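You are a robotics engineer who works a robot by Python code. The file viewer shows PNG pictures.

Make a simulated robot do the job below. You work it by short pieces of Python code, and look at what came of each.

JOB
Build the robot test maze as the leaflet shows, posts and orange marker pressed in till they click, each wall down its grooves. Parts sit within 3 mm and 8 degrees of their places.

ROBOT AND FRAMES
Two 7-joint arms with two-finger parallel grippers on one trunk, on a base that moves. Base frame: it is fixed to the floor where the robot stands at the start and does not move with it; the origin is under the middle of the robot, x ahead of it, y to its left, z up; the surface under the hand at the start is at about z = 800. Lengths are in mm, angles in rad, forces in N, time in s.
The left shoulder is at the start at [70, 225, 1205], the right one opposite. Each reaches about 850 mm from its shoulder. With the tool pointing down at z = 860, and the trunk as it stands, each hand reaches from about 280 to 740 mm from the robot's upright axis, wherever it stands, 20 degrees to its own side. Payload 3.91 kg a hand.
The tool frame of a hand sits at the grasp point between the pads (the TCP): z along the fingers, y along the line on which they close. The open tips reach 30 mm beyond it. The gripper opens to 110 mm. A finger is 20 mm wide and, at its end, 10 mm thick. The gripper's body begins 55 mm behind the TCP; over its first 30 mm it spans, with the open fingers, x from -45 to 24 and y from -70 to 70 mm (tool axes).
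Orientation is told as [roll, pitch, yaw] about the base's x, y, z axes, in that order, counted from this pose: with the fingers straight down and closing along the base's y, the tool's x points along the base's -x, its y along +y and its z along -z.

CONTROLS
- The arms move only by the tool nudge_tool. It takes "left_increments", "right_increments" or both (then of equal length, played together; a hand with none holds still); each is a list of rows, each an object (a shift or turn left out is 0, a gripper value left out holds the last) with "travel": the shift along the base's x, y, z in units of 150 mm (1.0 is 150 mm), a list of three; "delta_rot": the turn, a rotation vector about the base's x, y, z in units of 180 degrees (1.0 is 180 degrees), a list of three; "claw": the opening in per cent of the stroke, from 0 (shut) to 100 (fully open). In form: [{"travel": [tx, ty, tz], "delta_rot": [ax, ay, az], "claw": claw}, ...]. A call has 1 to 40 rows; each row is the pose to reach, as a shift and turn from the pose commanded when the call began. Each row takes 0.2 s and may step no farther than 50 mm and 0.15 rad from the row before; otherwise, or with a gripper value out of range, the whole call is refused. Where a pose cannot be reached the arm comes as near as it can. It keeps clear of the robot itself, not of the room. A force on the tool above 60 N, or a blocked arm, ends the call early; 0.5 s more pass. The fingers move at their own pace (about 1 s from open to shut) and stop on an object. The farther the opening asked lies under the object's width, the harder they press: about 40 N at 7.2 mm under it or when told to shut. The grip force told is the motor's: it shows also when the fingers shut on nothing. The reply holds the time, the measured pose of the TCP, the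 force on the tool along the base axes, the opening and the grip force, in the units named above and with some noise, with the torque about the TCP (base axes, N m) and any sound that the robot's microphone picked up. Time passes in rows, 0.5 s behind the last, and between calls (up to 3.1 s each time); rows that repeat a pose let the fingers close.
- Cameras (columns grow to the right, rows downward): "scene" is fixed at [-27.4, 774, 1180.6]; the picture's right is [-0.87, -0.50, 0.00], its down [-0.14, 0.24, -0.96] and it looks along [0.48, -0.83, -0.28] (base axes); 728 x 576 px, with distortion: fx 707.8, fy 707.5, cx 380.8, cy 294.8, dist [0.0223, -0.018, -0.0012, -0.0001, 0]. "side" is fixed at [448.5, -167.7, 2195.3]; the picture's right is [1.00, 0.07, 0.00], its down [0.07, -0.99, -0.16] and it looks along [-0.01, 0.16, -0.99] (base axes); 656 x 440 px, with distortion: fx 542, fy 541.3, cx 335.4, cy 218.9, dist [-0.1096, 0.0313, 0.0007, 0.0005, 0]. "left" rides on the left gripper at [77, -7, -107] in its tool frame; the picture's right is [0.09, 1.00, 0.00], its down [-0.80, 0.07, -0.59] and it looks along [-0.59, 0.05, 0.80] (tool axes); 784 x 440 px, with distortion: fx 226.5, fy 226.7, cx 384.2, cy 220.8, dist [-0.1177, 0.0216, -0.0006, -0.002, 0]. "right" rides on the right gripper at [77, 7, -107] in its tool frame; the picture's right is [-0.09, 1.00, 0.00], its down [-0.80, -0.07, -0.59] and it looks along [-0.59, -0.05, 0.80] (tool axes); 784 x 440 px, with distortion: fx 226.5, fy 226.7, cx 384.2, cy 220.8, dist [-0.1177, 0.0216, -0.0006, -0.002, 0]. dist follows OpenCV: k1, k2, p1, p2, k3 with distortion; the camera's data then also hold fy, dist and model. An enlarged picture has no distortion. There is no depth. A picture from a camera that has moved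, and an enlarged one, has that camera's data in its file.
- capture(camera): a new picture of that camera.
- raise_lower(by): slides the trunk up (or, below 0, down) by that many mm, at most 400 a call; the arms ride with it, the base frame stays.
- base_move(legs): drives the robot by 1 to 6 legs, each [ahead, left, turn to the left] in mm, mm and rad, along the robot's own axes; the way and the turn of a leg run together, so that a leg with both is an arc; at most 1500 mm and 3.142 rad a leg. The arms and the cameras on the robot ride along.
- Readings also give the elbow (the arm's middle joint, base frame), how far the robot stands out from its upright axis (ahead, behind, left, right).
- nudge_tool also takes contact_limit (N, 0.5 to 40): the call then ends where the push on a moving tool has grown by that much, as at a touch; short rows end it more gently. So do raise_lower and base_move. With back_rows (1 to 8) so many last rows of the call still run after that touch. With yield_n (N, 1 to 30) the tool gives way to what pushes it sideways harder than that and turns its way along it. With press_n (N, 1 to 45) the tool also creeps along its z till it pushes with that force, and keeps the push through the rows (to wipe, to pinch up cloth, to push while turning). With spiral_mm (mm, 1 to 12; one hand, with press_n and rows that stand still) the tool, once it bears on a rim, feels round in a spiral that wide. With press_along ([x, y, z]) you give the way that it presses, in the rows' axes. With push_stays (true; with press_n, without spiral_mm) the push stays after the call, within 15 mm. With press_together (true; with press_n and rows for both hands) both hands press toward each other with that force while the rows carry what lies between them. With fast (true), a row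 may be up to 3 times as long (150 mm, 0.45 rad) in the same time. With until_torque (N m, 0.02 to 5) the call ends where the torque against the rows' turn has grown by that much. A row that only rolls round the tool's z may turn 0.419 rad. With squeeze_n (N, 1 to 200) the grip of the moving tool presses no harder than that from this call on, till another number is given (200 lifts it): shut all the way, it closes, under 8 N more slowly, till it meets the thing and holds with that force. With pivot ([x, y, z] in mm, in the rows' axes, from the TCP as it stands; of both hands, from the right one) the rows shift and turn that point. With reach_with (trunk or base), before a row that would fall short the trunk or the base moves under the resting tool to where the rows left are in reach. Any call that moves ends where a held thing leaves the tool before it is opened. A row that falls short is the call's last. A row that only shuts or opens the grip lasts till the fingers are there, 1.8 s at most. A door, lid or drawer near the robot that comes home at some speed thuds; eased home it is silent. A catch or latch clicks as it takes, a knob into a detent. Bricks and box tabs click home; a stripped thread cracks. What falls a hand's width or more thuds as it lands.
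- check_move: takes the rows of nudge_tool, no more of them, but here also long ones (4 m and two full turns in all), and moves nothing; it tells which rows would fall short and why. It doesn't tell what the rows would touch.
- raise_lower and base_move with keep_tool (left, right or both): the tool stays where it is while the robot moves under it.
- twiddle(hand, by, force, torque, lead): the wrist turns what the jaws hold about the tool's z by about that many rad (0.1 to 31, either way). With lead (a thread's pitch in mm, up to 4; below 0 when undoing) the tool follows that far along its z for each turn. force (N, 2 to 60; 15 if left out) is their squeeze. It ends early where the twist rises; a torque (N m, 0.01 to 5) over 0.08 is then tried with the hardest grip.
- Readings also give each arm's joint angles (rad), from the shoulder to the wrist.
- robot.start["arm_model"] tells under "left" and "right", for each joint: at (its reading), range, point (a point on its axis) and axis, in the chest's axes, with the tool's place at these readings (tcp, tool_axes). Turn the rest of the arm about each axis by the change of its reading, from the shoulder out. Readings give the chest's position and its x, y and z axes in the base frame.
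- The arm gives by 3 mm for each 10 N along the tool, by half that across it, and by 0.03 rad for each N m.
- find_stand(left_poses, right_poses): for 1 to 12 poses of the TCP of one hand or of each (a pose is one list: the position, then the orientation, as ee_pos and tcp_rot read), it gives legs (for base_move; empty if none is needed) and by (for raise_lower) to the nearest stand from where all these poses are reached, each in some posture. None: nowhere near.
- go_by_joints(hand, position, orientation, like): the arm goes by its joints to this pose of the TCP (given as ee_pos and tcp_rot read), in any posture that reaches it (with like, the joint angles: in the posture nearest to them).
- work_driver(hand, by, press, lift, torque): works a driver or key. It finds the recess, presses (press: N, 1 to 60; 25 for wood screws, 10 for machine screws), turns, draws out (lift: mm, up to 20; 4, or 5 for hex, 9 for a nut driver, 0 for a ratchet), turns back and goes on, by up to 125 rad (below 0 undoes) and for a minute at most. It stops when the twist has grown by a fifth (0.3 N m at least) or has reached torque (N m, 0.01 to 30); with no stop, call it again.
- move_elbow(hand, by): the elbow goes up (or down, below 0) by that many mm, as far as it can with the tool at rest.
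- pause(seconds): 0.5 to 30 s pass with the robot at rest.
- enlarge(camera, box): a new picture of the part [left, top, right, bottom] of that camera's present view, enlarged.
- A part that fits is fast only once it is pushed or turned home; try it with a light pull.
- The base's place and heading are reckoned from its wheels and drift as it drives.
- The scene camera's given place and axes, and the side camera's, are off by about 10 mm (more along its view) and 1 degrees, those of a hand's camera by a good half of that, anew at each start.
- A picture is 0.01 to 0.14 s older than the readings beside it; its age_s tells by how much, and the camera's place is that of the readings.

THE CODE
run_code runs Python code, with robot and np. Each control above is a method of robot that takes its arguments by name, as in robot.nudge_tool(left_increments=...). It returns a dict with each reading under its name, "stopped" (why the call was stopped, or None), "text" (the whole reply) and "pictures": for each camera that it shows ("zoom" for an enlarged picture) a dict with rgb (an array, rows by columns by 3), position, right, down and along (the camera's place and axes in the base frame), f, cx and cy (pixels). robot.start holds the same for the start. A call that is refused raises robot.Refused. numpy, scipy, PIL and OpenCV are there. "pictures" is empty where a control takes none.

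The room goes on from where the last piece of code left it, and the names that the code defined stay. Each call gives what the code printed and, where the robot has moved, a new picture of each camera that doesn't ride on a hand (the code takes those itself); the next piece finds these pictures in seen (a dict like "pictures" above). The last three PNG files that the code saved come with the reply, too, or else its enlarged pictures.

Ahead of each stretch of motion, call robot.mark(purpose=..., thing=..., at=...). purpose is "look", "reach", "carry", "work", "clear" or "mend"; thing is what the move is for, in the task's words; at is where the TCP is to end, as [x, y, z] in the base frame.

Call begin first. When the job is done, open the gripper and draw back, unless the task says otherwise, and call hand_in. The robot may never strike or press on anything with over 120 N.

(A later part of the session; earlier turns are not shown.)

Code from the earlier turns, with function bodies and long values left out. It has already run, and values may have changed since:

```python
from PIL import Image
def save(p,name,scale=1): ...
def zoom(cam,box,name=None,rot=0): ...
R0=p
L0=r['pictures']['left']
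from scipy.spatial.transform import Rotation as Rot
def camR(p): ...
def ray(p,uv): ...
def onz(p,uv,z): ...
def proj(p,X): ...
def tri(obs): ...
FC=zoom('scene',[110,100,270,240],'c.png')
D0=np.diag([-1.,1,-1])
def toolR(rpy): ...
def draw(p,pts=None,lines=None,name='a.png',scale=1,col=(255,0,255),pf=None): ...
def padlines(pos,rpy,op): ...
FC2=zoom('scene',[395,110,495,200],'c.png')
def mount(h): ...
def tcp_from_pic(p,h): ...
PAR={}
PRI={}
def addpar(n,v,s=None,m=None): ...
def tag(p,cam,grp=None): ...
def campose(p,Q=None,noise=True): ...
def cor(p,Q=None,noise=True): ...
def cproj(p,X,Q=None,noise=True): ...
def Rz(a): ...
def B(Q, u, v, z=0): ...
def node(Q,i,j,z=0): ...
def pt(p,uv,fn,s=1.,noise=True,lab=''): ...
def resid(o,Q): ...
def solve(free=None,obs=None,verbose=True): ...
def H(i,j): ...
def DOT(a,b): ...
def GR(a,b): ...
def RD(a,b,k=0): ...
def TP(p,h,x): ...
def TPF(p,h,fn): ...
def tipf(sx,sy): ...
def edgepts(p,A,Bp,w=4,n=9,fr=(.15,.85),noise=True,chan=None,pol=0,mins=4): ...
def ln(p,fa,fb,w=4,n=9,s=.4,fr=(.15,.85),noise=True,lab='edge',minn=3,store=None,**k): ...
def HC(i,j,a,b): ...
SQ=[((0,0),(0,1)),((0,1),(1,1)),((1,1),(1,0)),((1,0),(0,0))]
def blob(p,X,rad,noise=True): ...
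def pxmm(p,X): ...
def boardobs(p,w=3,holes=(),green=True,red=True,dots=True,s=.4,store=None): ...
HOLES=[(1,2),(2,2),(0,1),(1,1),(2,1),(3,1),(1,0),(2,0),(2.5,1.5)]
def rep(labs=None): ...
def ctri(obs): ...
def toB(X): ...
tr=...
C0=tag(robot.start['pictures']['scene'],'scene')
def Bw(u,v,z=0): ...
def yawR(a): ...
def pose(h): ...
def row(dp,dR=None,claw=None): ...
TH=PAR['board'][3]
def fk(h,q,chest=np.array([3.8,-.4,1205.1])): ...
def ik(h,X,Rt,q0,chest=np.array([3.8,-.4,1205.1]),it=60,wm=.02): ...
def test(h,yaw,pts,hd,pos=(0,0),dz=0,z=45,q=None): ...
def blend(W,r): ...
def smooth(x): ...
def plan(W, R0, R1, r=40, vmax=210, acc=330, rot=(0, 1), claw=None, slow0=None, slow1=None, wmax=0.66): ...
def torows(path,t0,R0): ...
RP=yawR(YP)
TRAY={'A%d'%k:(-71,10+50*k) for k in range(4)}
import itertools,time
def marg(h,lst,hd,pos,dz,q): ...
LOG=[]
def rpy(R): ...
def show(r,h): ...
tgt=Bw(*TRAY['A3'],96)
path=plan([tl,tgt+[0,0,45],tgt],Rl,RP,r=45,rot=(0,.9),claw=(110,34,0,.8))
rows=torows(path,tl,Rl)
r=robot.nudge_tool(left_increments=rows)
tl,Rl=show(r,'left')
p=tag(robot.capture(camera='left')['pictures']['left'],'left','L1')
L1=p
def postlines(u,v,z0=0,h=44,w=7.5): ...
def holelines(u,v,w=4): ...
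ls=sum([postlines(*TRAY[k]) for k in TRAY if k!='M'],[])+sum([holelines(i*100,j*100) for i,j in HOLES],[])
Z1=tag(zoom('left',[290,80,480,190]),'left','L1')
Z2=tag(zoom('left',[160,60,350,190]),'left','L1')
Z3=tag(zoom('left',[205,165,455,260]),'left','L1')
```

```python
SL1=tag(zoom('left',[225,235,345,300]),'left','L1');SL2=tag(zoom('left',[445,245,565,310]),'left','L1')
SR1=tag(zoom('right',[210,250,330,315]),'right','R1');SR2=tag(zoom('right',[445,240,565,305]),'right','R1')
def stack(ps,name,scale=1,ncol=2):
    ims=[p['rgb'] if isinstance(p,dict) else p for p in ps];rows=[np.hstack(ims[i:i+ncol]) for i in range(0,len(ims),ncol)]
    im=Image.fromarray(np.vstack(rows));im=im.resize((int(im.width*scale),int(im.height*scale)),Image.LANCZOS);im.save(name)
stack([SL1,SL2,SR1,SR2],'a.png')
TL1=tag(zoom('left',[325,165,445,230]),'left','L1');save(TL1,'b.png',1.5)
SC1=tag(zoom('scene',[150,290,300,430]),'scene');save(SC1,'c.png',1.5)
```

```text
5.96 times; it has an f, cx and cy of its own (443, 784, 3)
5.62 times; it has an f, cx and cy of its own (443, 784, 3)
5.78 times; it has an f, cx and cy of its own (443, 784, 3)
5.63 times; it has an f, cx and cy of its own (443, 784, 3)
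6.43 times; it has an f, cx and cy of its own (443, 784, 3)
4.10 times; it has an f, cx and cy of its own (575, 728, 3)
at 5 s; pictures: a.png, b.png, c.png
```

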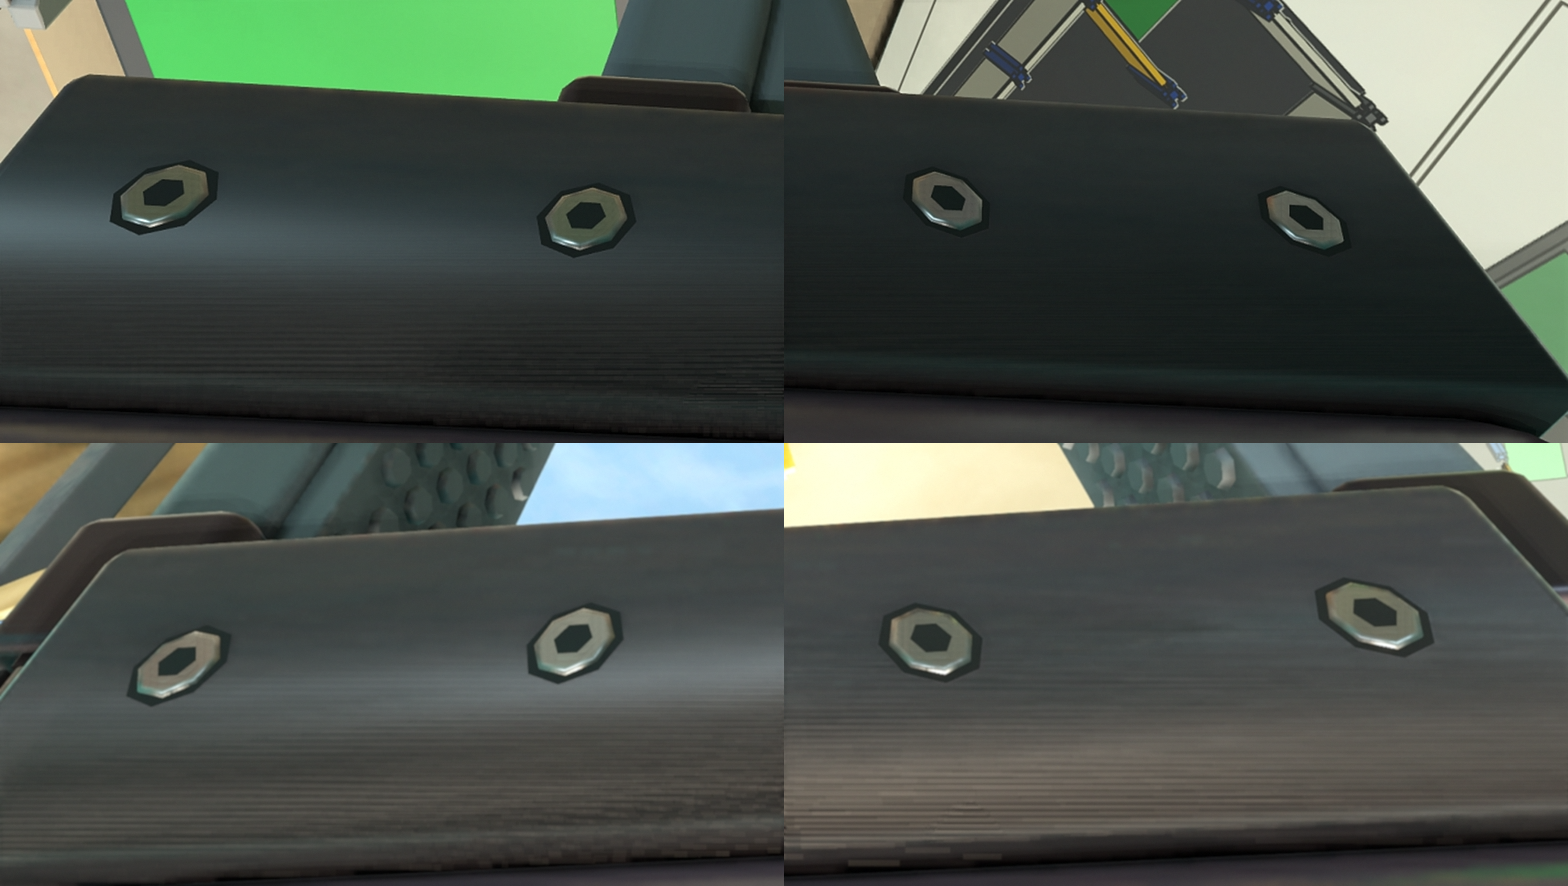

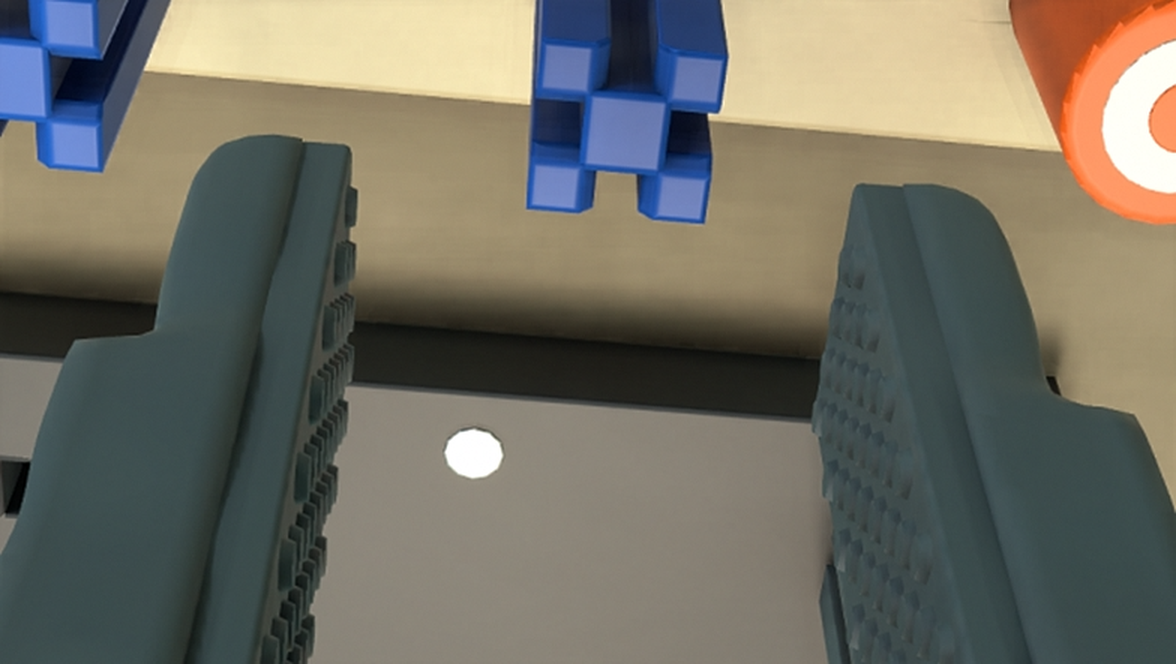

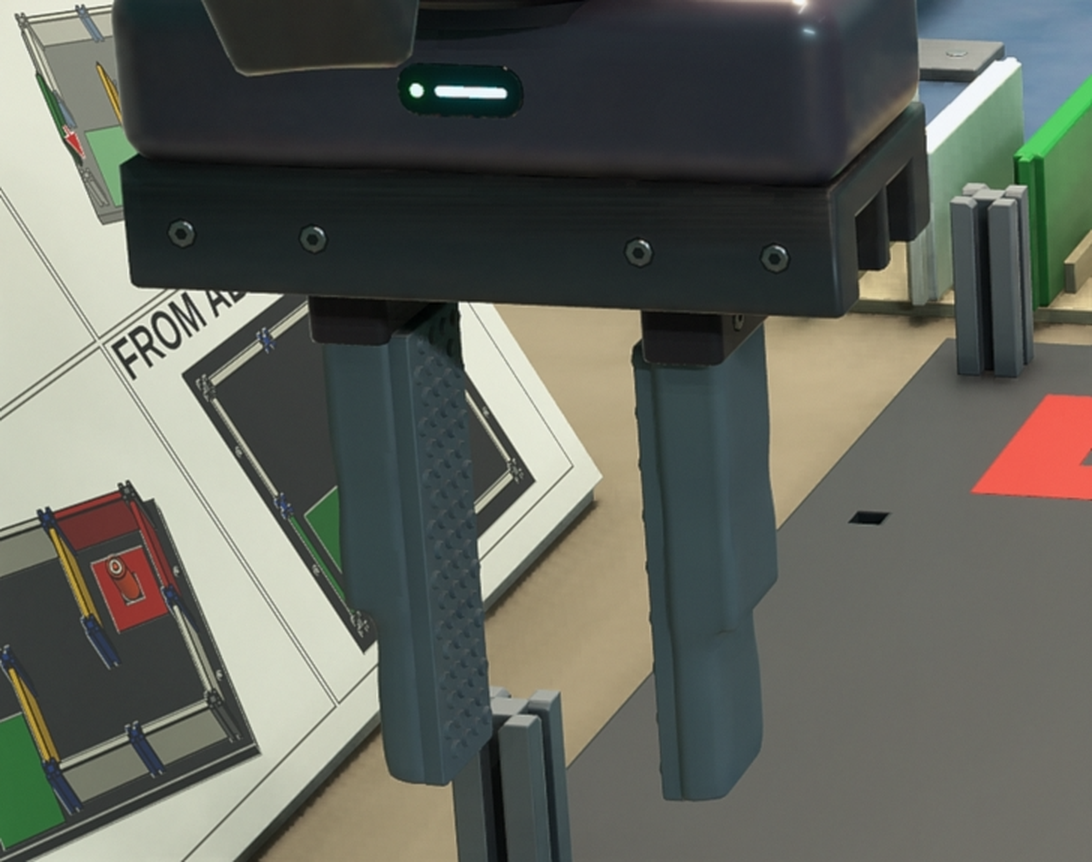

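```python
def us(x,y,s=1.5): return ((x+.5)/s-.5,(y+.5)/s-.5)
addpar('scr',[20,30,55,-65],20)
def scr(k): return lambda Q:[Q['scr'][0],[-Q['scr'][2],-Q['scr'][1],Q['scr'][1],Q['scr'][2]][k],Q['scr'][3]]
for p,h,d in((SL1,'left',{0:(163.5,192.5),1:(586,215)}),(SL2,'left',{2:(948.5-784,197.5),3:(1306-784,217)}),(SR1,'right',{0:(177,661-443),1:(572.5,638.5-443)}),(SR2,'right',{2:(932-784,637.5-443),3:(1375-784,612-443)})):
    for k,uv in d.items(): pt(p,uv,TPF(p,h,scr(k)),1.,False,'scr')
for p,ref,h,uvs in((FC,L0,'left',[(552,91),(496,95),(346.5,102),(280,105)]),(FC2,R0,'right',[(562,59),(528,62),(437,69),(397,72)]),(SC1,L1,'left',[us(774.5,258),us(638,252),us(313,239),us(181,233.5)])):
    for k,uv in enumerate(uvs): pt(p,uv,(lambda ref,h,k:lambda Q:gnoise(ref,h,Q,scr(k)(Q)))(ref,h,k),.7,lab='scr')
def gnoise(ref,h,Q,x):
    t,Rt=tcp_from_pic(ref,h);X=t+Rt@np.array(x,float);g=Q['g_'+ref['grp']];c=ref['position']
    return c+g[:3]+Rot.from_rotvec(g[3:]).as_matrix()@(X-c)
def tipo(sx,sy,op): return lambda Q:[sx*Q['tip'][0],sy*(Q['tip'][2]-55+op/2),Q['tip'][1]]
pt(TL1,us(351,145),TPF(TL1,'left',tipo(1,-1,34.1)),1.5,False,'tip');pt(TL1,us(855,183),TPF(TL1,'left',tipo(1,1,34.1)),1.5,False,'tip')
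pt(SC1,us(449,785),lambda Q:gnoise(L1,'left',Q,tipo(1,1,34.1)(Q)),1.5,lab='tip');pt(SC1,us(662,799),lambda Q:gnoise(L1,'left',Q,tipo(1,-1,34.1)(Q)),1.5,lab='tip')
addpar('tray',[-71,-119,10,50,44,30,0],[3,3,3,1,2,2,.01])
def TT(k,top=True):
    def f(Q):
        t=Q['tray'];u=t[1] if k[0] in'BH' else t[0];v=t[2]+t[3]*(4 if k in'MH' else int(k[1]))
        return B(Q,u+t[6]*(v-110),v-t[6]*(u+95),0 if k=='H' or not top else t[5] if k=='M' else t[4])
    return f
def CP(i,j): return lambda Q:node(Q,i,j,Q['tray'][4])
for k,o in tr.items():
    for p,uv in o: pt(p,uv,CP(0,0) if k=='c00' else CP(0,2) if k=='c02' else TT('H' if k=='hole' else k),1.,lab='tray')
for p,d in((Z1,{'B2':(228,176),'B3':(648,219),'A2':(252,557),'A3':(606,589),'M':(929,580),'H':(966.5,199.5)}),(Z2,{'B0':(260,219),'B1':(609,254),'B2':(946,289),'A0':(395,532),'A1':(681,557),'A2':(964,581)})):
    for k,uv in d.items(): pt(p,us(*uv),TT(k),1.,lab='tray')
pt(Z3,us(87,419),CP(0,0),1.,lab='tray');pt(Z3,us(397.5,290),DOT(0,0),.5,lab='dot');pt(Z3,us(808,322.5),DOT(0,1),.5,lab='dot');pt(Z3,us(551.5,382),GR(0,1),.7,lab='green')
solve(verbose=2);rep()
```

```text
rms 0.5571266656078508
scene [-1.3012, 3.5618, 2.9068, 0.0087, 0.0026, 0.0087] +- [0.8261, 0.6047, 0.6231, 0.0004, 0.0009, 0.0005]
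side [-3.0375, 1.0568, -11.1081, -0.0046, -0.0075, -0.006] +- [4.9094, 4.8017, 1.141, 0.0034, 0.0035, 0.001]
left [-1.2159, 2.3076, -3.3144, 0.0093, 0.001, 0.0048] +- [0.101, 0.3606, 0.4928, 0.0012, 0.001, 0.0007]
right [-0.4458, 1.6628, 2.8815, -0.0061, -0.0081, 0.0017] +- [0.1079, 0.3584, 0.49, 0.0015, 0.0011, 0.0007]
board [291.4536, 178.1119, 813.5124, 0.3438] +- [0.3471, 0.3449, 0.5597, 0.0009]
P [99.9849] +- [0.0305]
dot [9.9929, 49.983] +- [0.1051, 0.0632]
green [15.0022, 84.984, -11.9547, 84.9524] +- [0.1277, 0.1248, 0.112, 0.0926]
red [32.0048, 11.9938] +- [0.066, 0.0651]
hole [3.9273] +- [0.0372]
g_L0 [0.7642, 0.3288, 0.5089, -0.0004, -0.0002, 0.0012] +- [0.3729, 0.3335, 0.2574, 0.0008, 0.0011, 0.001]
g_R0 [-0.1705, -0.3024, -0.2206, -0.0005, -0.0013, 0.0012] +- [0.3023, 0.343, 0.2604, 0.0008, 0.0014, 0.0011]
tip [9.7426, 29.7384, 55.7433] +- [0.1475, 0.4942, 0.0996]
g_L1 [-0.624, -0.8522, 0.7828, -0.001, 0.0005, 0.0004] +- [0.3912, 0.3661, 0.2722, 0.0012, 0.001, 0.001]
g_R1 [0.0, -0.0, -0.0, -0.0, -0.0, 0.0] +- [0.4, 0.4, 0.4, 0.0015, 0.0015, 0.0015]
scr [23.4261, 25.2474, 45.9623, -64.3205] +- [0.2163, 0.0508, 0.0832, 0.5476]
tray [-71.0897, -119.0939, 10.1106, 49.936, 43.6666, 30.3892, -0.0012] +- [0.1461, 0.1533, 0.1335, 0.0502, 0.1198, 0.2402, 0.001]
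('side', None, 'man') 38 0.4 1.07
('left', 'L0', 'man') 30 0.67 1.83
('scene', None, 'man') 30 0.46 1.19
('right', 'R0', 'man') 32 0.55 1.7
('left', 'L0', 'tip') 8 2.3 5.12
('right', 'R0', 'tip') 8 1.48 3.01
('scene', None, 'tip') 16 2.49 4.91
('side', None, 'green') 8 0.08 0.12
('side', None, 'red') 8 0.07 0.12
('side', None, 'redi') 8 0.08 0.13
('side', None, 'hole') 72 0.4 0.69
('side', None, 'dot') 8 0.11 0.21
('left', 'L0', 'green') 6 0.2 0.34
('left', 'L0', 'red') 8 0.1 0.15
('left', 'L0', 'redi') 8 0.07 0.13
('left', 'L0', 'hole') 62 0.37 1.23
('left', 'L0', 'dot') 6 0.19 0.36
('scene', None, 'green') 8 0.08 0.17
('scene', None, 'red') 8 0.15 0.27
('scene', None, 'redi') 8 0.15 0.25
('scene', None, 'hole') 72 0.51 2.24
('scene', None, 'dot') 8 0.45 0.7
('right', 'R0', 'green') 8 0.23 0.37
('right', 'R0', 'hole') 64 0.41 0.89
('right', 'R0', 'dot') 8 0.09 0.16
('left', 'L1', 'scr') 8 0.33 0.63
('right', 'R1', 'scr') 8 0.33 0.68
('scene', None, 'scr') 24 0.31 0.75
('left', 'L1', 'tip') 4 0.34 0.47
('scene', None, 'tray') 24 0.59 1.64
('side', None, 'tray') 24 0.86 1.73
('left', 'L0', 'tray') 14 1.33 4.15
('left', 'L1', 'tray') 26 0.59 1.61
('left', 'L1', 'dot') 4 0.24 0.36
('left', 'L1', 'green') 2 0.39 0.49
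at 5 s; pictures: none, as the robot has not moved
```

```python
def truepose(p,h):
    t,Rt=tcp_from_pic(p,h);g=PAR['g_'+p['grp']];Rg=Rot.from_rotvec(g[3:]).as_matrix();c=p['position']
    return c+g[:3]+Rg@(t-c),Rg@Rt
TH=PAR['board'][3];YP=TH-np.pi/2;RP=yawR(YP)
tl,Rl=truepose(L1,'left');print(toB(tl),rpy(Rl))
def traypos(k,z): return TT(k,False)(PAR)+[0,0,z]
tgt=traypos('A3',42)
robot.mark(purpose='reach',thing='blue post',at=[float(x) for x in tgt])
path=plan([tl,tgt+[0,0,35],tgt],Rl,RP,r=12,rot=(0,.4),claw=(34,30,0,1),vmax=120,acc=250)
path+=[(tgt,RP,0)]
r=robot.nudge_tool(left_increments=torows(path,tl,Rl));t,R=show(r,'left');print(toB(tgt),len(path))
G1=tag(zoom('left',[320,150,450,260]),'left','L2');save(G1,'a.png',1.5)
```

```text
[-69.79 157.54  97.59] [-0.01 -0.   -1.22]
t 7.2 stop: None | B cam [-71.99 160.08  42.64] B read [-71.82 160.44  42.59] rpy [0.0029, 0.0008, -1.2344] F [-0.5, 0.1, -0.1] T [-0.02, -0.01, -0.02] open 14.5 grip 39.9 q [1.68, 1.04, -2.17, 1.87, -1.07, -0.09, 1.12] chest [3.8, 0.5, 1252.0]
   > left joints allow a turn about the tool's z of: [4.189, -1.92]
[-71.15 159.95  42.  ] 6
3.95 times; it has an f, cx and cy of its own (443, 784, 3)
at 7 s; pictures: scene, side, a.png
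```

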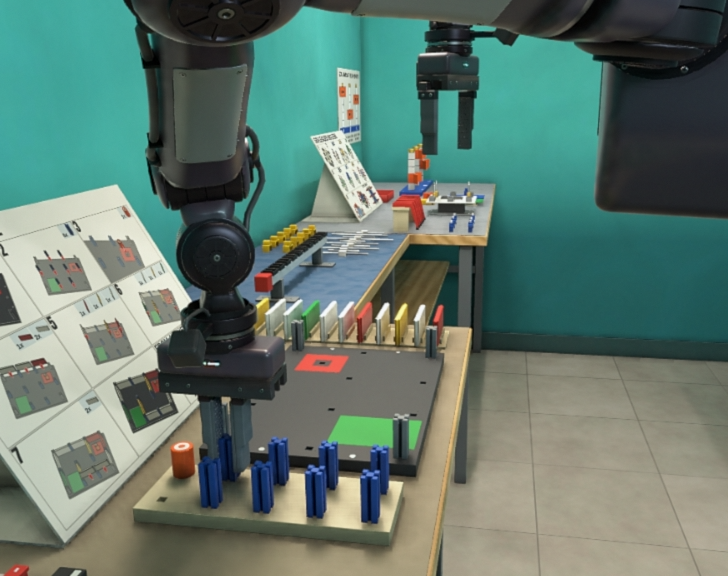

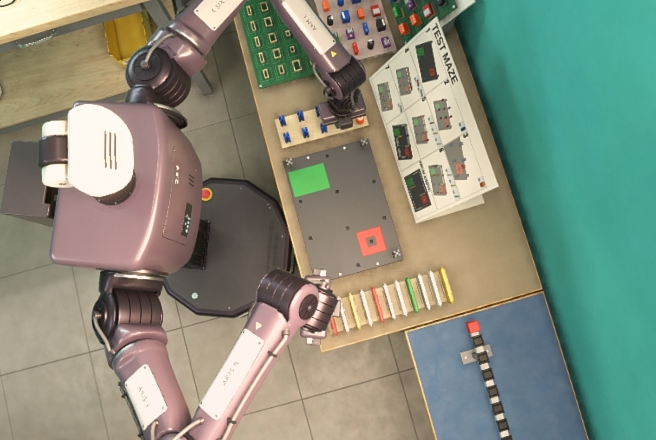

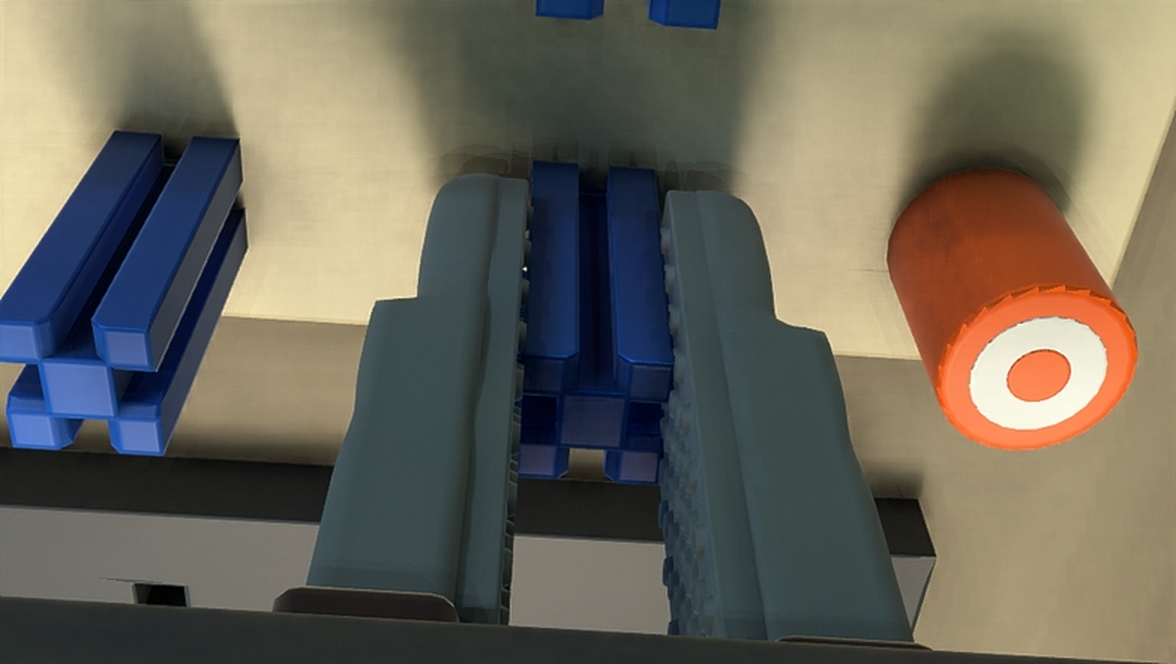

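```python
STATE={'posts':{(0,0),(300,0),(0,200),(300,200)},'tray':set(TRAY),'walls':{},'marker':False,'rack':set(range(11))}
def hit(o,X,lo,hi):
    d=X-o
    with np.errstate(divide='ignore',invalid='ignore'):
        t1=(np.array(lo)-o)/d;t2=(np.array(hi)-o)/d
    tn=np.minimum(t1,t2).max();tf=np.maximum(t1,t2).min()
    return tn<tf and tf>0 and tn<1-1.5/np.linalg.norm(d)
def worldboxes(skip=None):
    bs=[]
    for u,v in STATE['posts']: bs.append(((u,v),(u-8.3,v-8.3,0),(u+8.3,v+8.3,44.5)))
    for k in STATE['tray']:
        u,v=TRAY[k];w=13 if k=='M' else 8.3;bs.append((k,(u-w,v-w,0),(u+w,v+w,31 if k=='M' else 44.5)))
    if STATE['marker']: bs.append(('M',(237,137,0),(263,163,31)))
    for (u,v),ax in STATE['walls'].items(): a,b=(46,4.5) if ax=='u' else (4.5,46);bs.append(((u,v),(u-a,v-b,0),(u+a,v+b,43)))
    for k in STATE['rack']: bs.append((('w',k),(364,30*k-4.5,-10),(456,30*k+4.5,33)))
    return [b for b in bs if b[0]!=skip]
def visible(p,X,op,held=None,skip=None):
    h=p['cam'];R,c=campose(p);t,Rt=truepose(p,h);o=Rt.T@(c-t);x=Rt.T@(X-t);a=op/2
    bx=[((-12,a-1,2),(12,a+12,31.5)),((-12,-a-12,2),(12,-a+1,31.5)),((-12,a-1,-56),(12,a+18,5)),((-12,-a-18,-56),(12,-a+1,5)),((-46,-72,-100),(25,72,-53))]+([held] if held else [])
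    if any(hit(o,x,lo,hi) for lo,hi in bx): return False
    o=toB(c);x=toB(X)
    return not any(hit(o,x,lo,hi) for k,lo,hi in worldboxes(skip))
def vis_span(p,fa,fb,op,held,skip=None,fr=(.12,.88)):
    A,Bp=fa(PAR),fb(PAR);ts=np.linspace(*fr,9);q=cproj(p,np.array([A+(Bp-A)*t for t in ts]));Hh,Ww=p['rgb'].shape[:2]
    R,c=campose(p)
    if (A-c)@R[:,2]<20 or (Bp-c)@R[:,2]<20: return None
    ok=[8<q[i,0]<Ww-8 and 8<q[i,1]<Hh-8 and visible(p,A+(Bp-A)*t,op,held,skip) for i,t in enumerate(ts)]
    best=(0,0);i=0
    while i<9:
        j=i
        while j<9 and ok[j]: j+=1
        if j-i>best[1]-best[0]: best=(i,j)
        i=j+1
    return (ts[best[0]],ts[best[1]-1]) if best[1]-best[0]>=3 else None
addpar('core',3.3,.5);addpar('tray_e',[-143,-47,-10,230],6);addpar('board_e',[15,15],4)
def sq(fc,par,z=0):
    return [((lambda a:lambda Q:fc(Q)+Rz(Q['board'][3])@np.array([(2*a[1]-1)*Q[par][0],-(2*a[0]-1)*Q[par][0],z]))(a),(lambda a:lambda Q:fc(Q)+Rz(Q['board'][3])@np.array([(2*a[1]-1)*Q[par][0],-(2*a[0]-1)*Q[par][0],z]))(b)) for a,b in SQ]
def modeledges(skipheld=None):
    E=[]
    for a,b in SQ: E+=[(GR(*a),GR(*b),'green',None,1),(RD(*a),RD(*b),'red',None,1),(RD(*a,1),RD(*b,1),'redi',None,1)]
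    for i,j in HOLES:
        if (i*100,j*100) in STATE['posts'] or (i==2.5 and STATE['marker']): continue
        E+=[(a,b,'hole',None,1.5) for a,b in sq(H(i,j),'hole')]
    for u,v in STATE['posts']: E+=[(a,b,'core',(u,v),2.5) for a,b in sq(CP(u/100,v/100),'core')]
    for k in list(TRAY)+['H']:
        if k==skipheld: continue
        if k in STATE['tray']:
            if k!='M': E+=[(a,b,'core',k,2.5) for a,b in sq(TT(k),'core')]
        else: E+=[(a,b,'hole',None,1.5) for a,b in sq(TT(k,False),'hole')]
    return E
def localize(ps,op,held=None,skipheld=None,ws=(2.2,1.,.5),extra=None,verbose=True,edges=None):
    g='g_'+ps[0]['grp'];PRI[g]=(np.zeros(6),np.array([1.2,1.2,1.,.003,.003,.003]))
    for w in ws:
        ob=[]
        for p in ps:
            for fa,fb,lab,skip,sm in (edges or modeledges)(skipheld):
                if w>1.5 and lab=='core': continue
                fr=vis_span(p,fa,fb,op,held,skip,(.2,.8) if lab in('hole','core') else (.08,.92))
                if fr is None: continue
                k=pxmm(p,fa(PAR));ln(p,fa,fb,max(2.5,w*k),7,.4*sm,fr,lab=lab,store=ob,mins=5)
            for a in(0,1):
                for b in(0,1):
                    X=DOT(a,b)(PAR)
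                    if pxmm(p,X)>0 and all(visible(p,X+d,op,held) for d in([4,0,0],[-4,0,0],[0,4,0],[0,-4,0])):
                        uv=blob(p,X,pxmm(p,X)*(5+w))
                        if uv is not None: ob.append(dict(k='p',p=p,uv=uv,fn=DOT(a,b),s=.3,noise=True,lab='dot'))
            if 'M' in STATE['tray'] and skipheld!='M' or STATE['marker']:
                fn=TT('M') if not STATE['marker'] else (lambda Q:node(Q,2.5,1.5,Q['tray'][5]))
                X=fn(PAR)
                if pxmm(p,X)>0 and all(visible(p,X+d,op,held,'M') for d in([7,0,0],[-7,0,0],[0,7,0],[0,-7,0])):
                    uv=ring(p,X,pxmm(p,X)*(3.5+w))
                    if uv is not None: ob.append(dict(k='p',p=p,uv=uv,fn=fn,s=.8,noise=True,lab='mk'))
        ob+=extra or []
        solve([g],ob,False)
    e=np.concatenate([resid(o,PAR)*o['s'] for o in ob]);good=[o for o in ob if np.abs(resid(o,PAR)).max()<4]
    solve([g],good,False);e2=np.concatenate([resid(o,PAR)*o['s'] for o in good])
    t,R=truepose(ps[0],ps[0]['cam'])
    if verbose: print('loc',len(good),'of',len(ob),'rms',e2.std().round(2),'g',PAR[g][:3],np.round(PAR[g][3:],4).tolist(),'true B',toB(t),'rpy',np.round(rpy(R),4).tolist())
    LOC[g]=good
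    return t,R
LOC={}
def ring(p,X,rad):
    from scipy.ndimage import label
    c=cproj(p,X)[0];x,y=np.round(c).astype(int);r=int(rad*1.6)
    if x-r<0 or y-r<0 or x+r>=p['rgb'].shape[1] or y+r>=p['rgb'].shape[0]: return None
    w=p['rgb'][y-r:y+r+1,x-r:x+r+1].astype(float);m=(w[...,0]-w[...,2])>70;lb,n=label(m)
    if lb[r,r]==0: return None
    k=lb==lb[r,r]
    if k[0].any() or k[-1].any() or k[:,0].any() or k[:,-1].any(): return None
    yy,xx=np.nonzero(k);return np.array([x-r+xx.mean(),y-r+yy.mean()])
def zq(cam,box,grp=None): return tag(robot.enlarge(camera=cam,box=[int(b) for b in box])['pictures']['zoom'],cam,grp)
NG=[10]
def shots(h,boxes=((200,90,400,255),(380,90,580,255),(290,0,490,120))):
    NG[0]+=1;g='%s%d'%(h[0].upper(),NG[0]);return [zq(h,b,g) for b in boxes]
def showobs(ps,name='a.png',extra=None):
    g='g_'+ps[0]['grp'];ims=[]
    for p in ps:
        im=draw(p,lines=[o['fn'](PAR) for o in LOC[g] if o['p'] is p and o['k']=='l']+(extra or []),pts=[o['fn'](PAR) for o in LOC[g] if o['p'] is p and o['k']=='p'] or None,name=None,pf=cproj);ims.append(im)
    if len(ims)%2: ims.append(ims[0]*0)
    stack(ims,name)
ps=shots('left');tg,Rg=localize(ps,14.5,((-9,-9,-3),(9,9,44)),'A3');showobs(ps)
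print('post base in tool',Rg.T@(traypos('A3',0)-tg))
```

```text
loc 29 of 29 rms 0.83 g [ 0.15  0.71 -1.11] [-0.0047, -0.0019, 0.0031] true B [-72.09 160.73  41.93] rpy [0.0031, -0.0042, -1.2312]
post base in tool [-0.77 -0.9  41.93]
at 7 s; pictures: a.png
```

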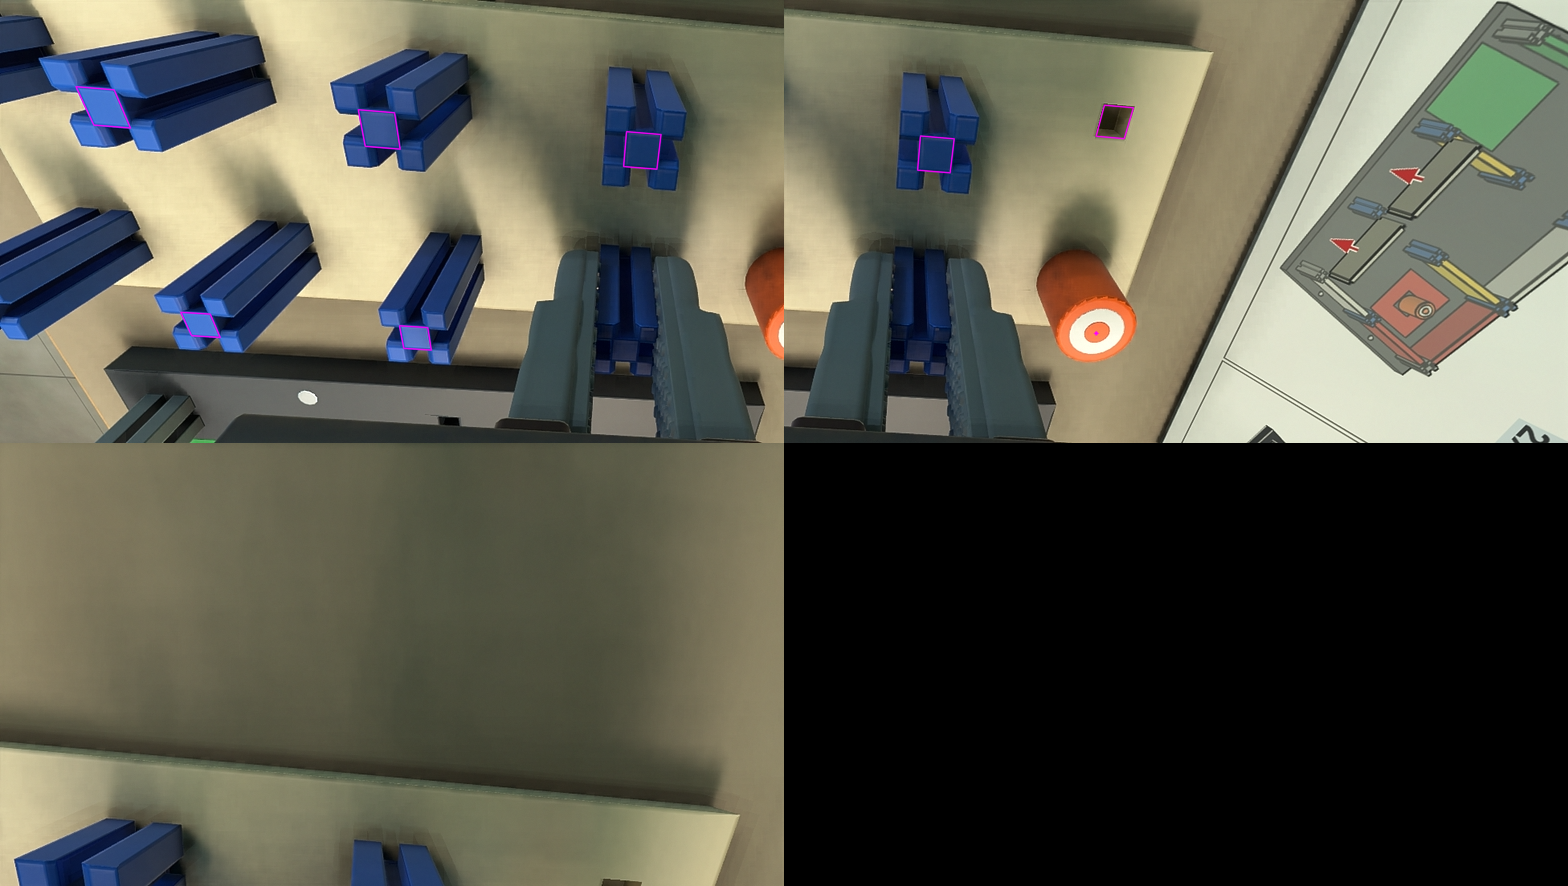

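```python
def inhand_post(z0,grp=None,name=None,x0=0):
    NG[0]+=1;p=zq('left',[335,158,440,250],'L%d'%NG[0]);t,Rt=tcp_from_pic(p,'left')
    addpar('ih',[x0,0,z0,0,0],[2,.5,.35,.03,.02])
    def F(x,y,z):
        def f(Q):
            a=Q['ih'];return t+Rt@(a[:3]+Rot.from_rotvec([a[4],a[3],0]).as_matrix()@np.array([x,y,-z]))
        return f
    c=3.3;hp=43.8;g=2.0
    E=[(F(7.5,2.5,0),F(7.5,7,0),.4),(F(7.5,-2.5,0),F(7.5,-7,0),.4)]
    E2=[(F(c,-c,hp),F(c,c,hp),1),(F(-c,-c,hp),F(-c,c,hp),1),(F(c,-c,hp),F(-c,-c,hp),1),(F(c,c,hp),F(-c,c,hp),1),(F(7.5,g,2),F(7.5,g,40),1),(F(7.5,-g,2),F(7.5,-g,40),1)]
    for w,EE in((12,E),(6,E+E2),(4,E+E2)):
        ob=[]
        for a,b,s in EE: ln(p,a,b,w,7,s,(.15,.85),False,store=ob,mins=2)
        solve(['ih'],ob,False)
    print('in hand',PAR['ih'][:3],np.round(PAR['ih'][3:],4).tolist(),len(ob),np.concatenate([resid(o,PAR)*o['s'] for o in ob]).round(1))
    if name: draw(p,lines=[o['fn'](PAR) for o in ob],name=name,scale=1.5,pf=lambda p,X:cproj(p,X,None,False))
    return PAR['ih'].copy()
ih=inhand_post(42.,name='a.png')
```

```text
in hand [-1.04 -0.35 42.32] [0.0089, 0.008] 8 [-0.  -0.1 -0.1 -0.   0.1  0.2 -0.3 -0.2 -3.  -2.9  2.3  2.5  2.3  3.5 -1.6 -2.4]
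at 7 s; pictures: a.png
```

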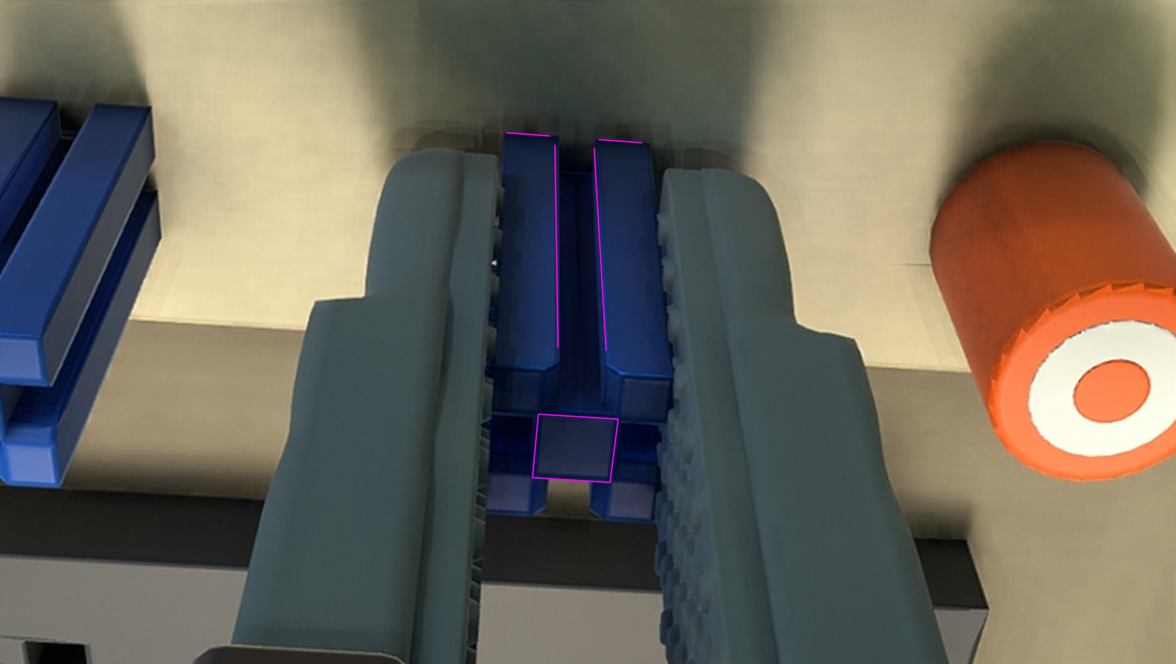

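```python
def clearance(path,t0,R0,op,held=None,skip=(),ends=(0,0)):
    # smallest gap between fingers / held box and the things on the table, also for a lagging arm
    P=np.array([t0]+[x[0] for x in path]);Rs=[R0]+[x[1] for x in path];ops=[op]+[op if x[2] is None else x[2] for x in path]
    bs=[b for b in worldboxes() if b[0] not in skip];lo=np.array([b[1] for b in bs]);hi=np.array([b[2] for b in bs]);best=(99,None,None);b0=PAR['board']
    lag=P[0].copy()
    for i in range(len(P)-1):
        for f in np.linspace(0,1,5)[1:]:
            X=P[i]+(P[i+1]-P[i])*f;R=Rs[i]@Rot.from_rotvec(Rot.from_matrix(Rs[i].T@Rs[i+1]).as_rotvec()*f).as_matrix();a=max(ops[i],ops[i+1])/2;lag+=(X-lag)*.3
            bx=[((-10,a,3),(10,a+10,30)),((-10,-a-10,3),(10,-a,30)),((-10,a,-50),(10,a+16,3)),((-10,-a-16,-50),(10,-a,3))]+([held] if held else [])
            pts=np.concatenate([np.array(list(itertools.product(*[np.linspace(l,h,max(2,int((h-l)/7)+1)) for l,h in zip(*b)]))) for b in bx])
            for Y in(X,lag):
                w=(Y+pts@R.T-b0[:3])@Rz(b0[3]);w=np.c_[-w[:,1],w[:,0],w[:,2]]
                d=np.linalg.norm(np.maximum(np.maximum(lo[None]-w[:,None],w[:,None]-hi[None]),0),axis=2).min(0)
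                if d.min()<best[0]: best=(round(float(d.min()),1),bs[d.argmin()][0],i)
    return best
CM={'left':(tgt.copy(),RP.copy())}
def go(h,path,**k):
    t0,R0=CM[h];r=robot.nudge_tool(**{h+'_increments':torows(path,t0,R0)},**k);CM[h]=(np.array(path[-1][0]),path[-1][1]);return r
def carry_post(k,d,ih,zs=61,ztop=116,thing='blue post',held=((-8,-8,-2),(8,8,56))):
    t0,R0=CM['left'];dest=Bw(*d,zs)-RP@np.array([ih[0],ih[1],0]);zt=Bw(0,0,ztop)[2]
    STATE['tray'].discard(k)
    path=plan([t0,[*t0[:2],zt],[*dest[:2],zt],dest],R0,RP,r=48,slow0=(14,55),slow1=(8,50))
    c=clearance(path,t0,R0,15,held);print('rows',len(path),'clear',c,robot.check_move(left_increments=torows(path,t0,R0))['text'])
    assert c[0]>5
    robot.mark(purpose='carry',thing=thing,at=[float(x) for x in Bw(*d,ih[2])])
    r=go('left',path);show(r,'left');print('cmd',toB(dest));return r
r=carry_post('A3',(200,200),ih)
ih2=inhand_post(ih[2],name='b.png',x0=ih[0])
HP=((-9,-9,-3),(9,9,56))
BX=((200,90,400,255),(380,90,580,255),(290,0,490,120),(120,0,330,130))
ps=shots('left',BX);tg,Rg=localize(ps,14.5,HP);showobs(ps)
q=cproj(C0,Bw(200,200,30))[0];p=zq('scene',[q[0]-60,q[1]-50,q[0]+60,q[1]+45]);draw(p,lines=holelines(200,200),name='c.png',pf=cproj);
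```

```text
rows 15 clear (16.0, 'M', 0) every row is in reach
t 11.2 stop: None | B cam [197.84 201.38  61.9 ] B read [197.08 200.98  61.69] rpy [0.0046, 0.0003, -1.2324] F [-0.2, -0.1, -0.6] T [0.0, 0.0, -0.03] open 14.5 grip 40.7 q [1.58, 0.19, -2.0, 1.2, -1.17, 0.15, 1.38] chest [4.7, -1.8, 1253.7]
   > left joints allow a turn about the tool's z of: [4.712, -1.745]
cmd [198.96 200.35  61.  ]
in hand [-0.86  0.17 42.22] [0.0046, -0.0107] 7 [ 0.2  0.4  0.3  0.4 -1.1 -0.8  1.2  1.3  0.4  0.3 -0.2  1.1 -1.8 -0. ]
loc 22 of 22 rms 0.58 g [0.51 0.24 0.09] [0.0037, -0.0001, 0.0] true B [197.41 202.09  61.72] rpy [0.0059, 0.0038, -1.2324]
at 11 s; pictures: scene, side, b.png, a.png, c.png
```

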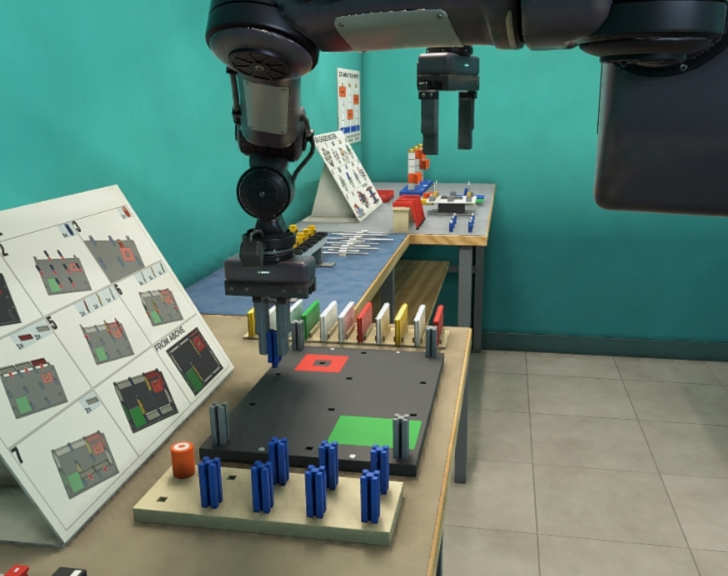

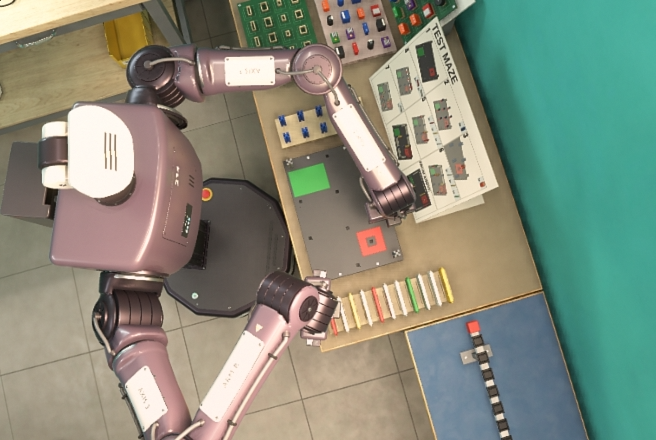

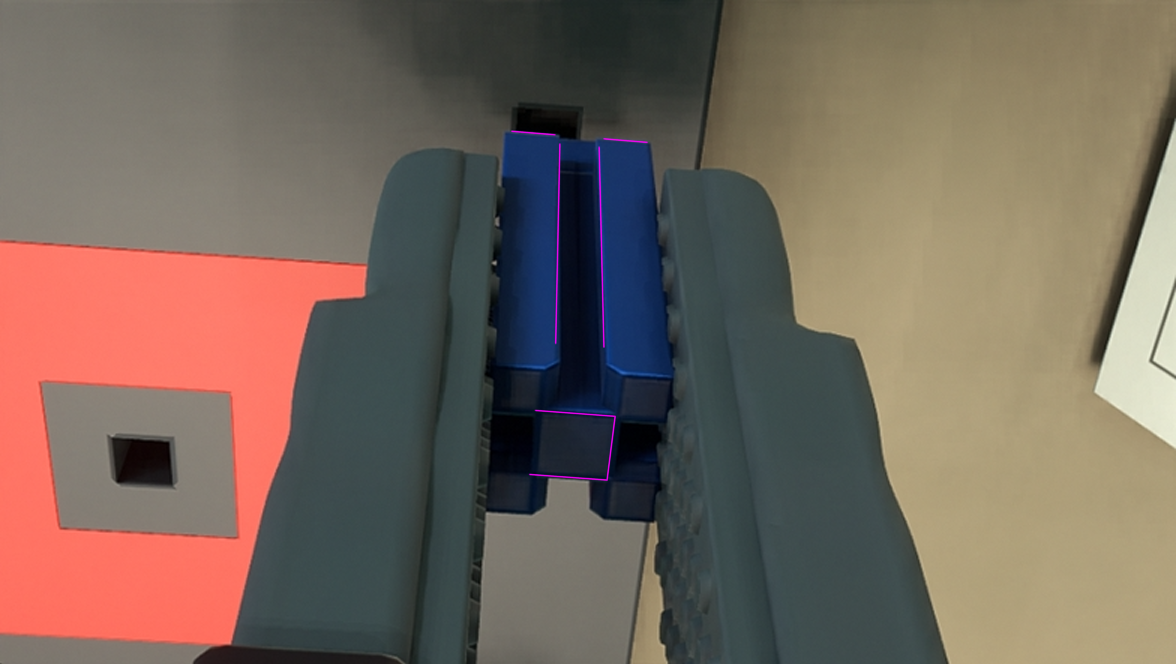

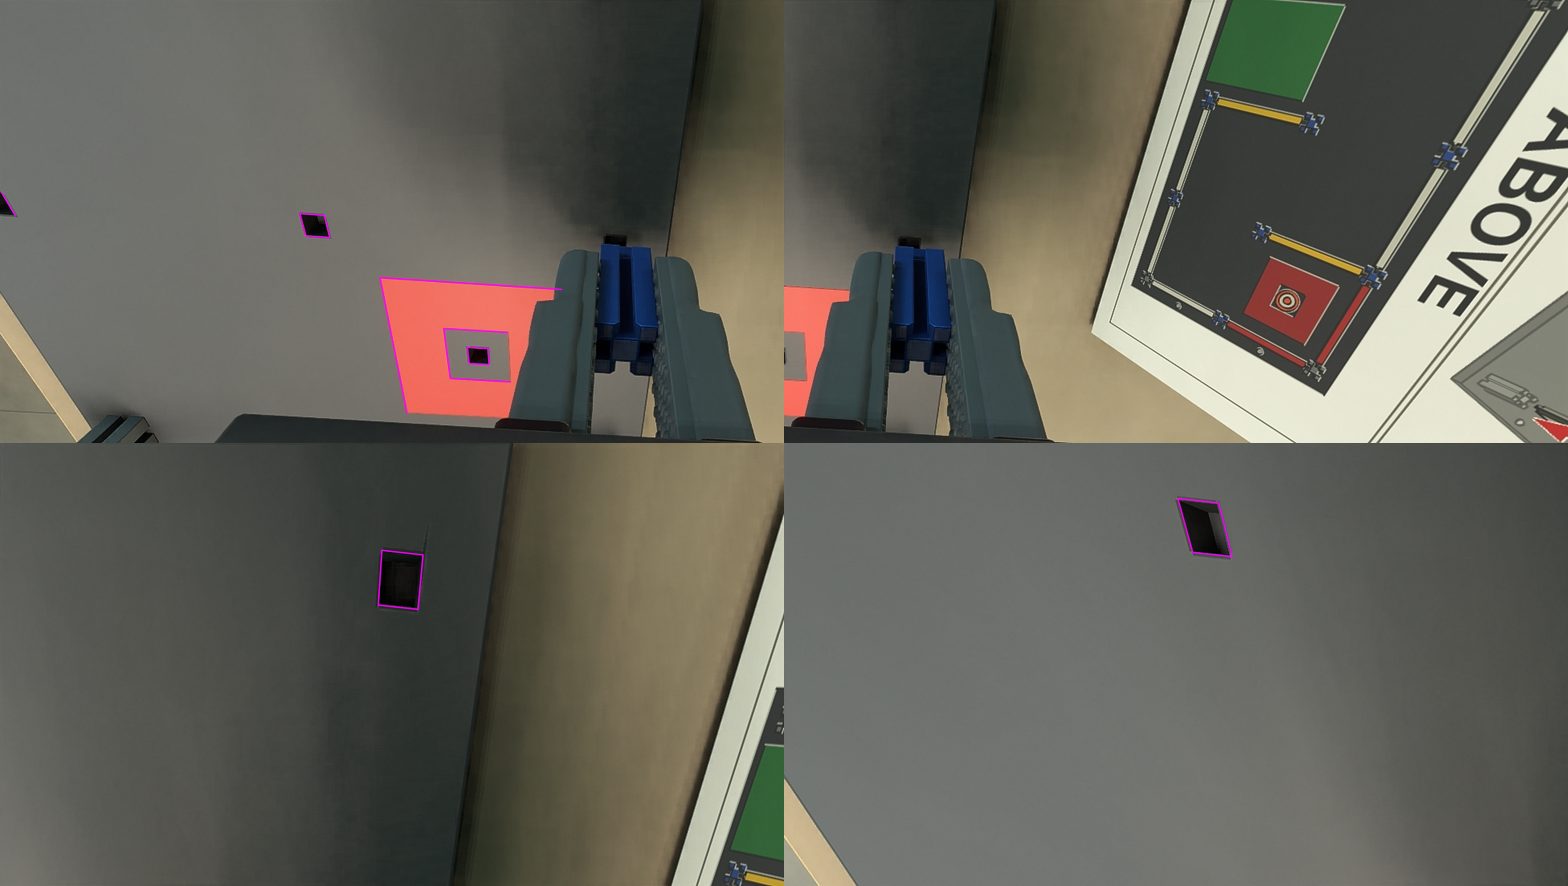

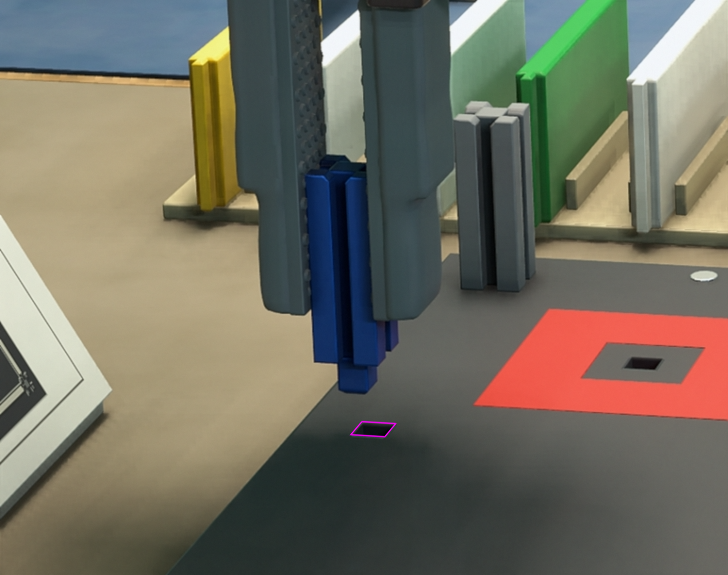

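```python
def inhand_post(z0,name=None,x0=0):
    NG[0]+=1;p=zq('left',[335,158,440,250],'L%d'%NG[0]);t,Rt=tcp_from_pic(p,'left')
    addpar('ih',[x0,0,z0,0,0],[2,.25,.3,.03,.003])
    def F(x,y,z):
        def f(Q):
            a=Q['ih'];return t+Rt@(a[:3]+Rot.from_rotvec([a[4],a[3],0]).as_matrix()@np.array([x,y,-z]))
        return f
    c=3.4;hp=43.8;g=1.8
    E=[(F(7.5,2.5,0),F(7.5,7,0),.4),(F(7.5,-2.5,0),F(7.5,-7,0),.4)]
    E2=[(F(c,-c,hp),F(c,c,hp),1),(F(-c,-c,hp),F(-c,c,hp),1),(F(c,-c,hp),F(-c,-c,hp),1),(F(c,c,hp),F(-c,c,hp),1),(F(7.5,g,2),F(7.5,g,40),1),(F(7.5,-g,2),F(7.5,-g,40),1)]
    for w,EE in((12,E),(7,E+E2),(4,E+E2)):
        ob=[]
        for a,b,s in EE: ln(p,a,b,w,7,s,(.15,.85),False,store=ob,mins=1.5)
        solve(['ih'],ob,False)
    print('in hand',PAR['ih'][:3],np.round(PAR['ih'][3:],4).tolist(),len(ob),np.concatenate([resid(o,PAR)*o['s'] for o in ob]).round(1))
    if name: draw(p,lines=[o['fn'](PAR) for o in ob],name=name,scale=1.,pf=lambda p,X:cproj(p,X,None,False))
    return PAR['ih'].copy()
ih=inhand_post(42.2,x0=-1)
def pegtip(t,R,ih,L=8.5): return t+R@(ih[:3]+np.array([ih[3]*L,0,L]))
print('peg',toB(pegtip(tg,Rg,ih)))
def aim(h,tg,Rg,Rwant,xtool,Xwant):
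    # commanded pose that brings the tool point xtool to Xwant with the tool turned to Rwant
    t0,R0=CM[h];dR=Rwant@Rg.T;tw=Xwant-Rwant@xtool
    return t0+(tw-tg),dR@R0
xt=ih[:3]+np.array([ih[3]*8.5,0,8.5])
t1,R1=aim('left',tg,Rg,RP,xt,Bw(200,200,2.5))
t0,R0=CM['left'];print(toB(t0),toB(t1))
path=[(t0+(t1-t0)*[1,1,.55],R1,None),(t1,R1,None)]
r=go('left',path);show(r,'left')
ps=shots('left',BX);tg,Rg=localize(ps,14.5,HP);print('peg',toB(pegtip(tg,Rg,ih)))
p=zq('scene',[q[0]-60,q[1]-50,q[0]+60,q[1]+45]);draw(p,lines=holelines(200,200),name='c.png',pf=cproj);
```

```text
in hand [-0.85  0.04 42.2 ] [0.0048, 0.003] 8 [ 0.5  0.5  0.5  0.5 -0.4 -0.4  0.4  0.4 -2.4 -2.2  0.2  0.3  0.3 -0.1  1.7  1.5]
peg [198.03 202.42  11.03]
[198.96 200.35  61.  ] [200.74 198.22  52.47]
t 12.0 stop: None | B cam [197.83 199.22  52.91] B read [198.39 201.36  53.79] rpy [0.0044, -0.0051, -1.2254] F [0.5, 0.6, -0.3] T [-0.01, -0.02, 0.04] open 14.5 grip 40.3 q [1.56, 0.19, -2.0, 1.19, -1.16, 0.13, 1.38] chest [4.7, -1.6, 1253.7]
   > left joints allow a turn about the tool's z of: [4.712, -1.745]
loc 21 of 21 rms 0.63 g [ 1.07 -0.41  0.44] [0.0021, -0.0001, 0.002] true B [198.35 200.33  53.21] rpy [0.0052, -0.0031, -1.2234]
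peg [199.32 200.64   2.52]
at 12 s; pictures: scene, side, c.png
```

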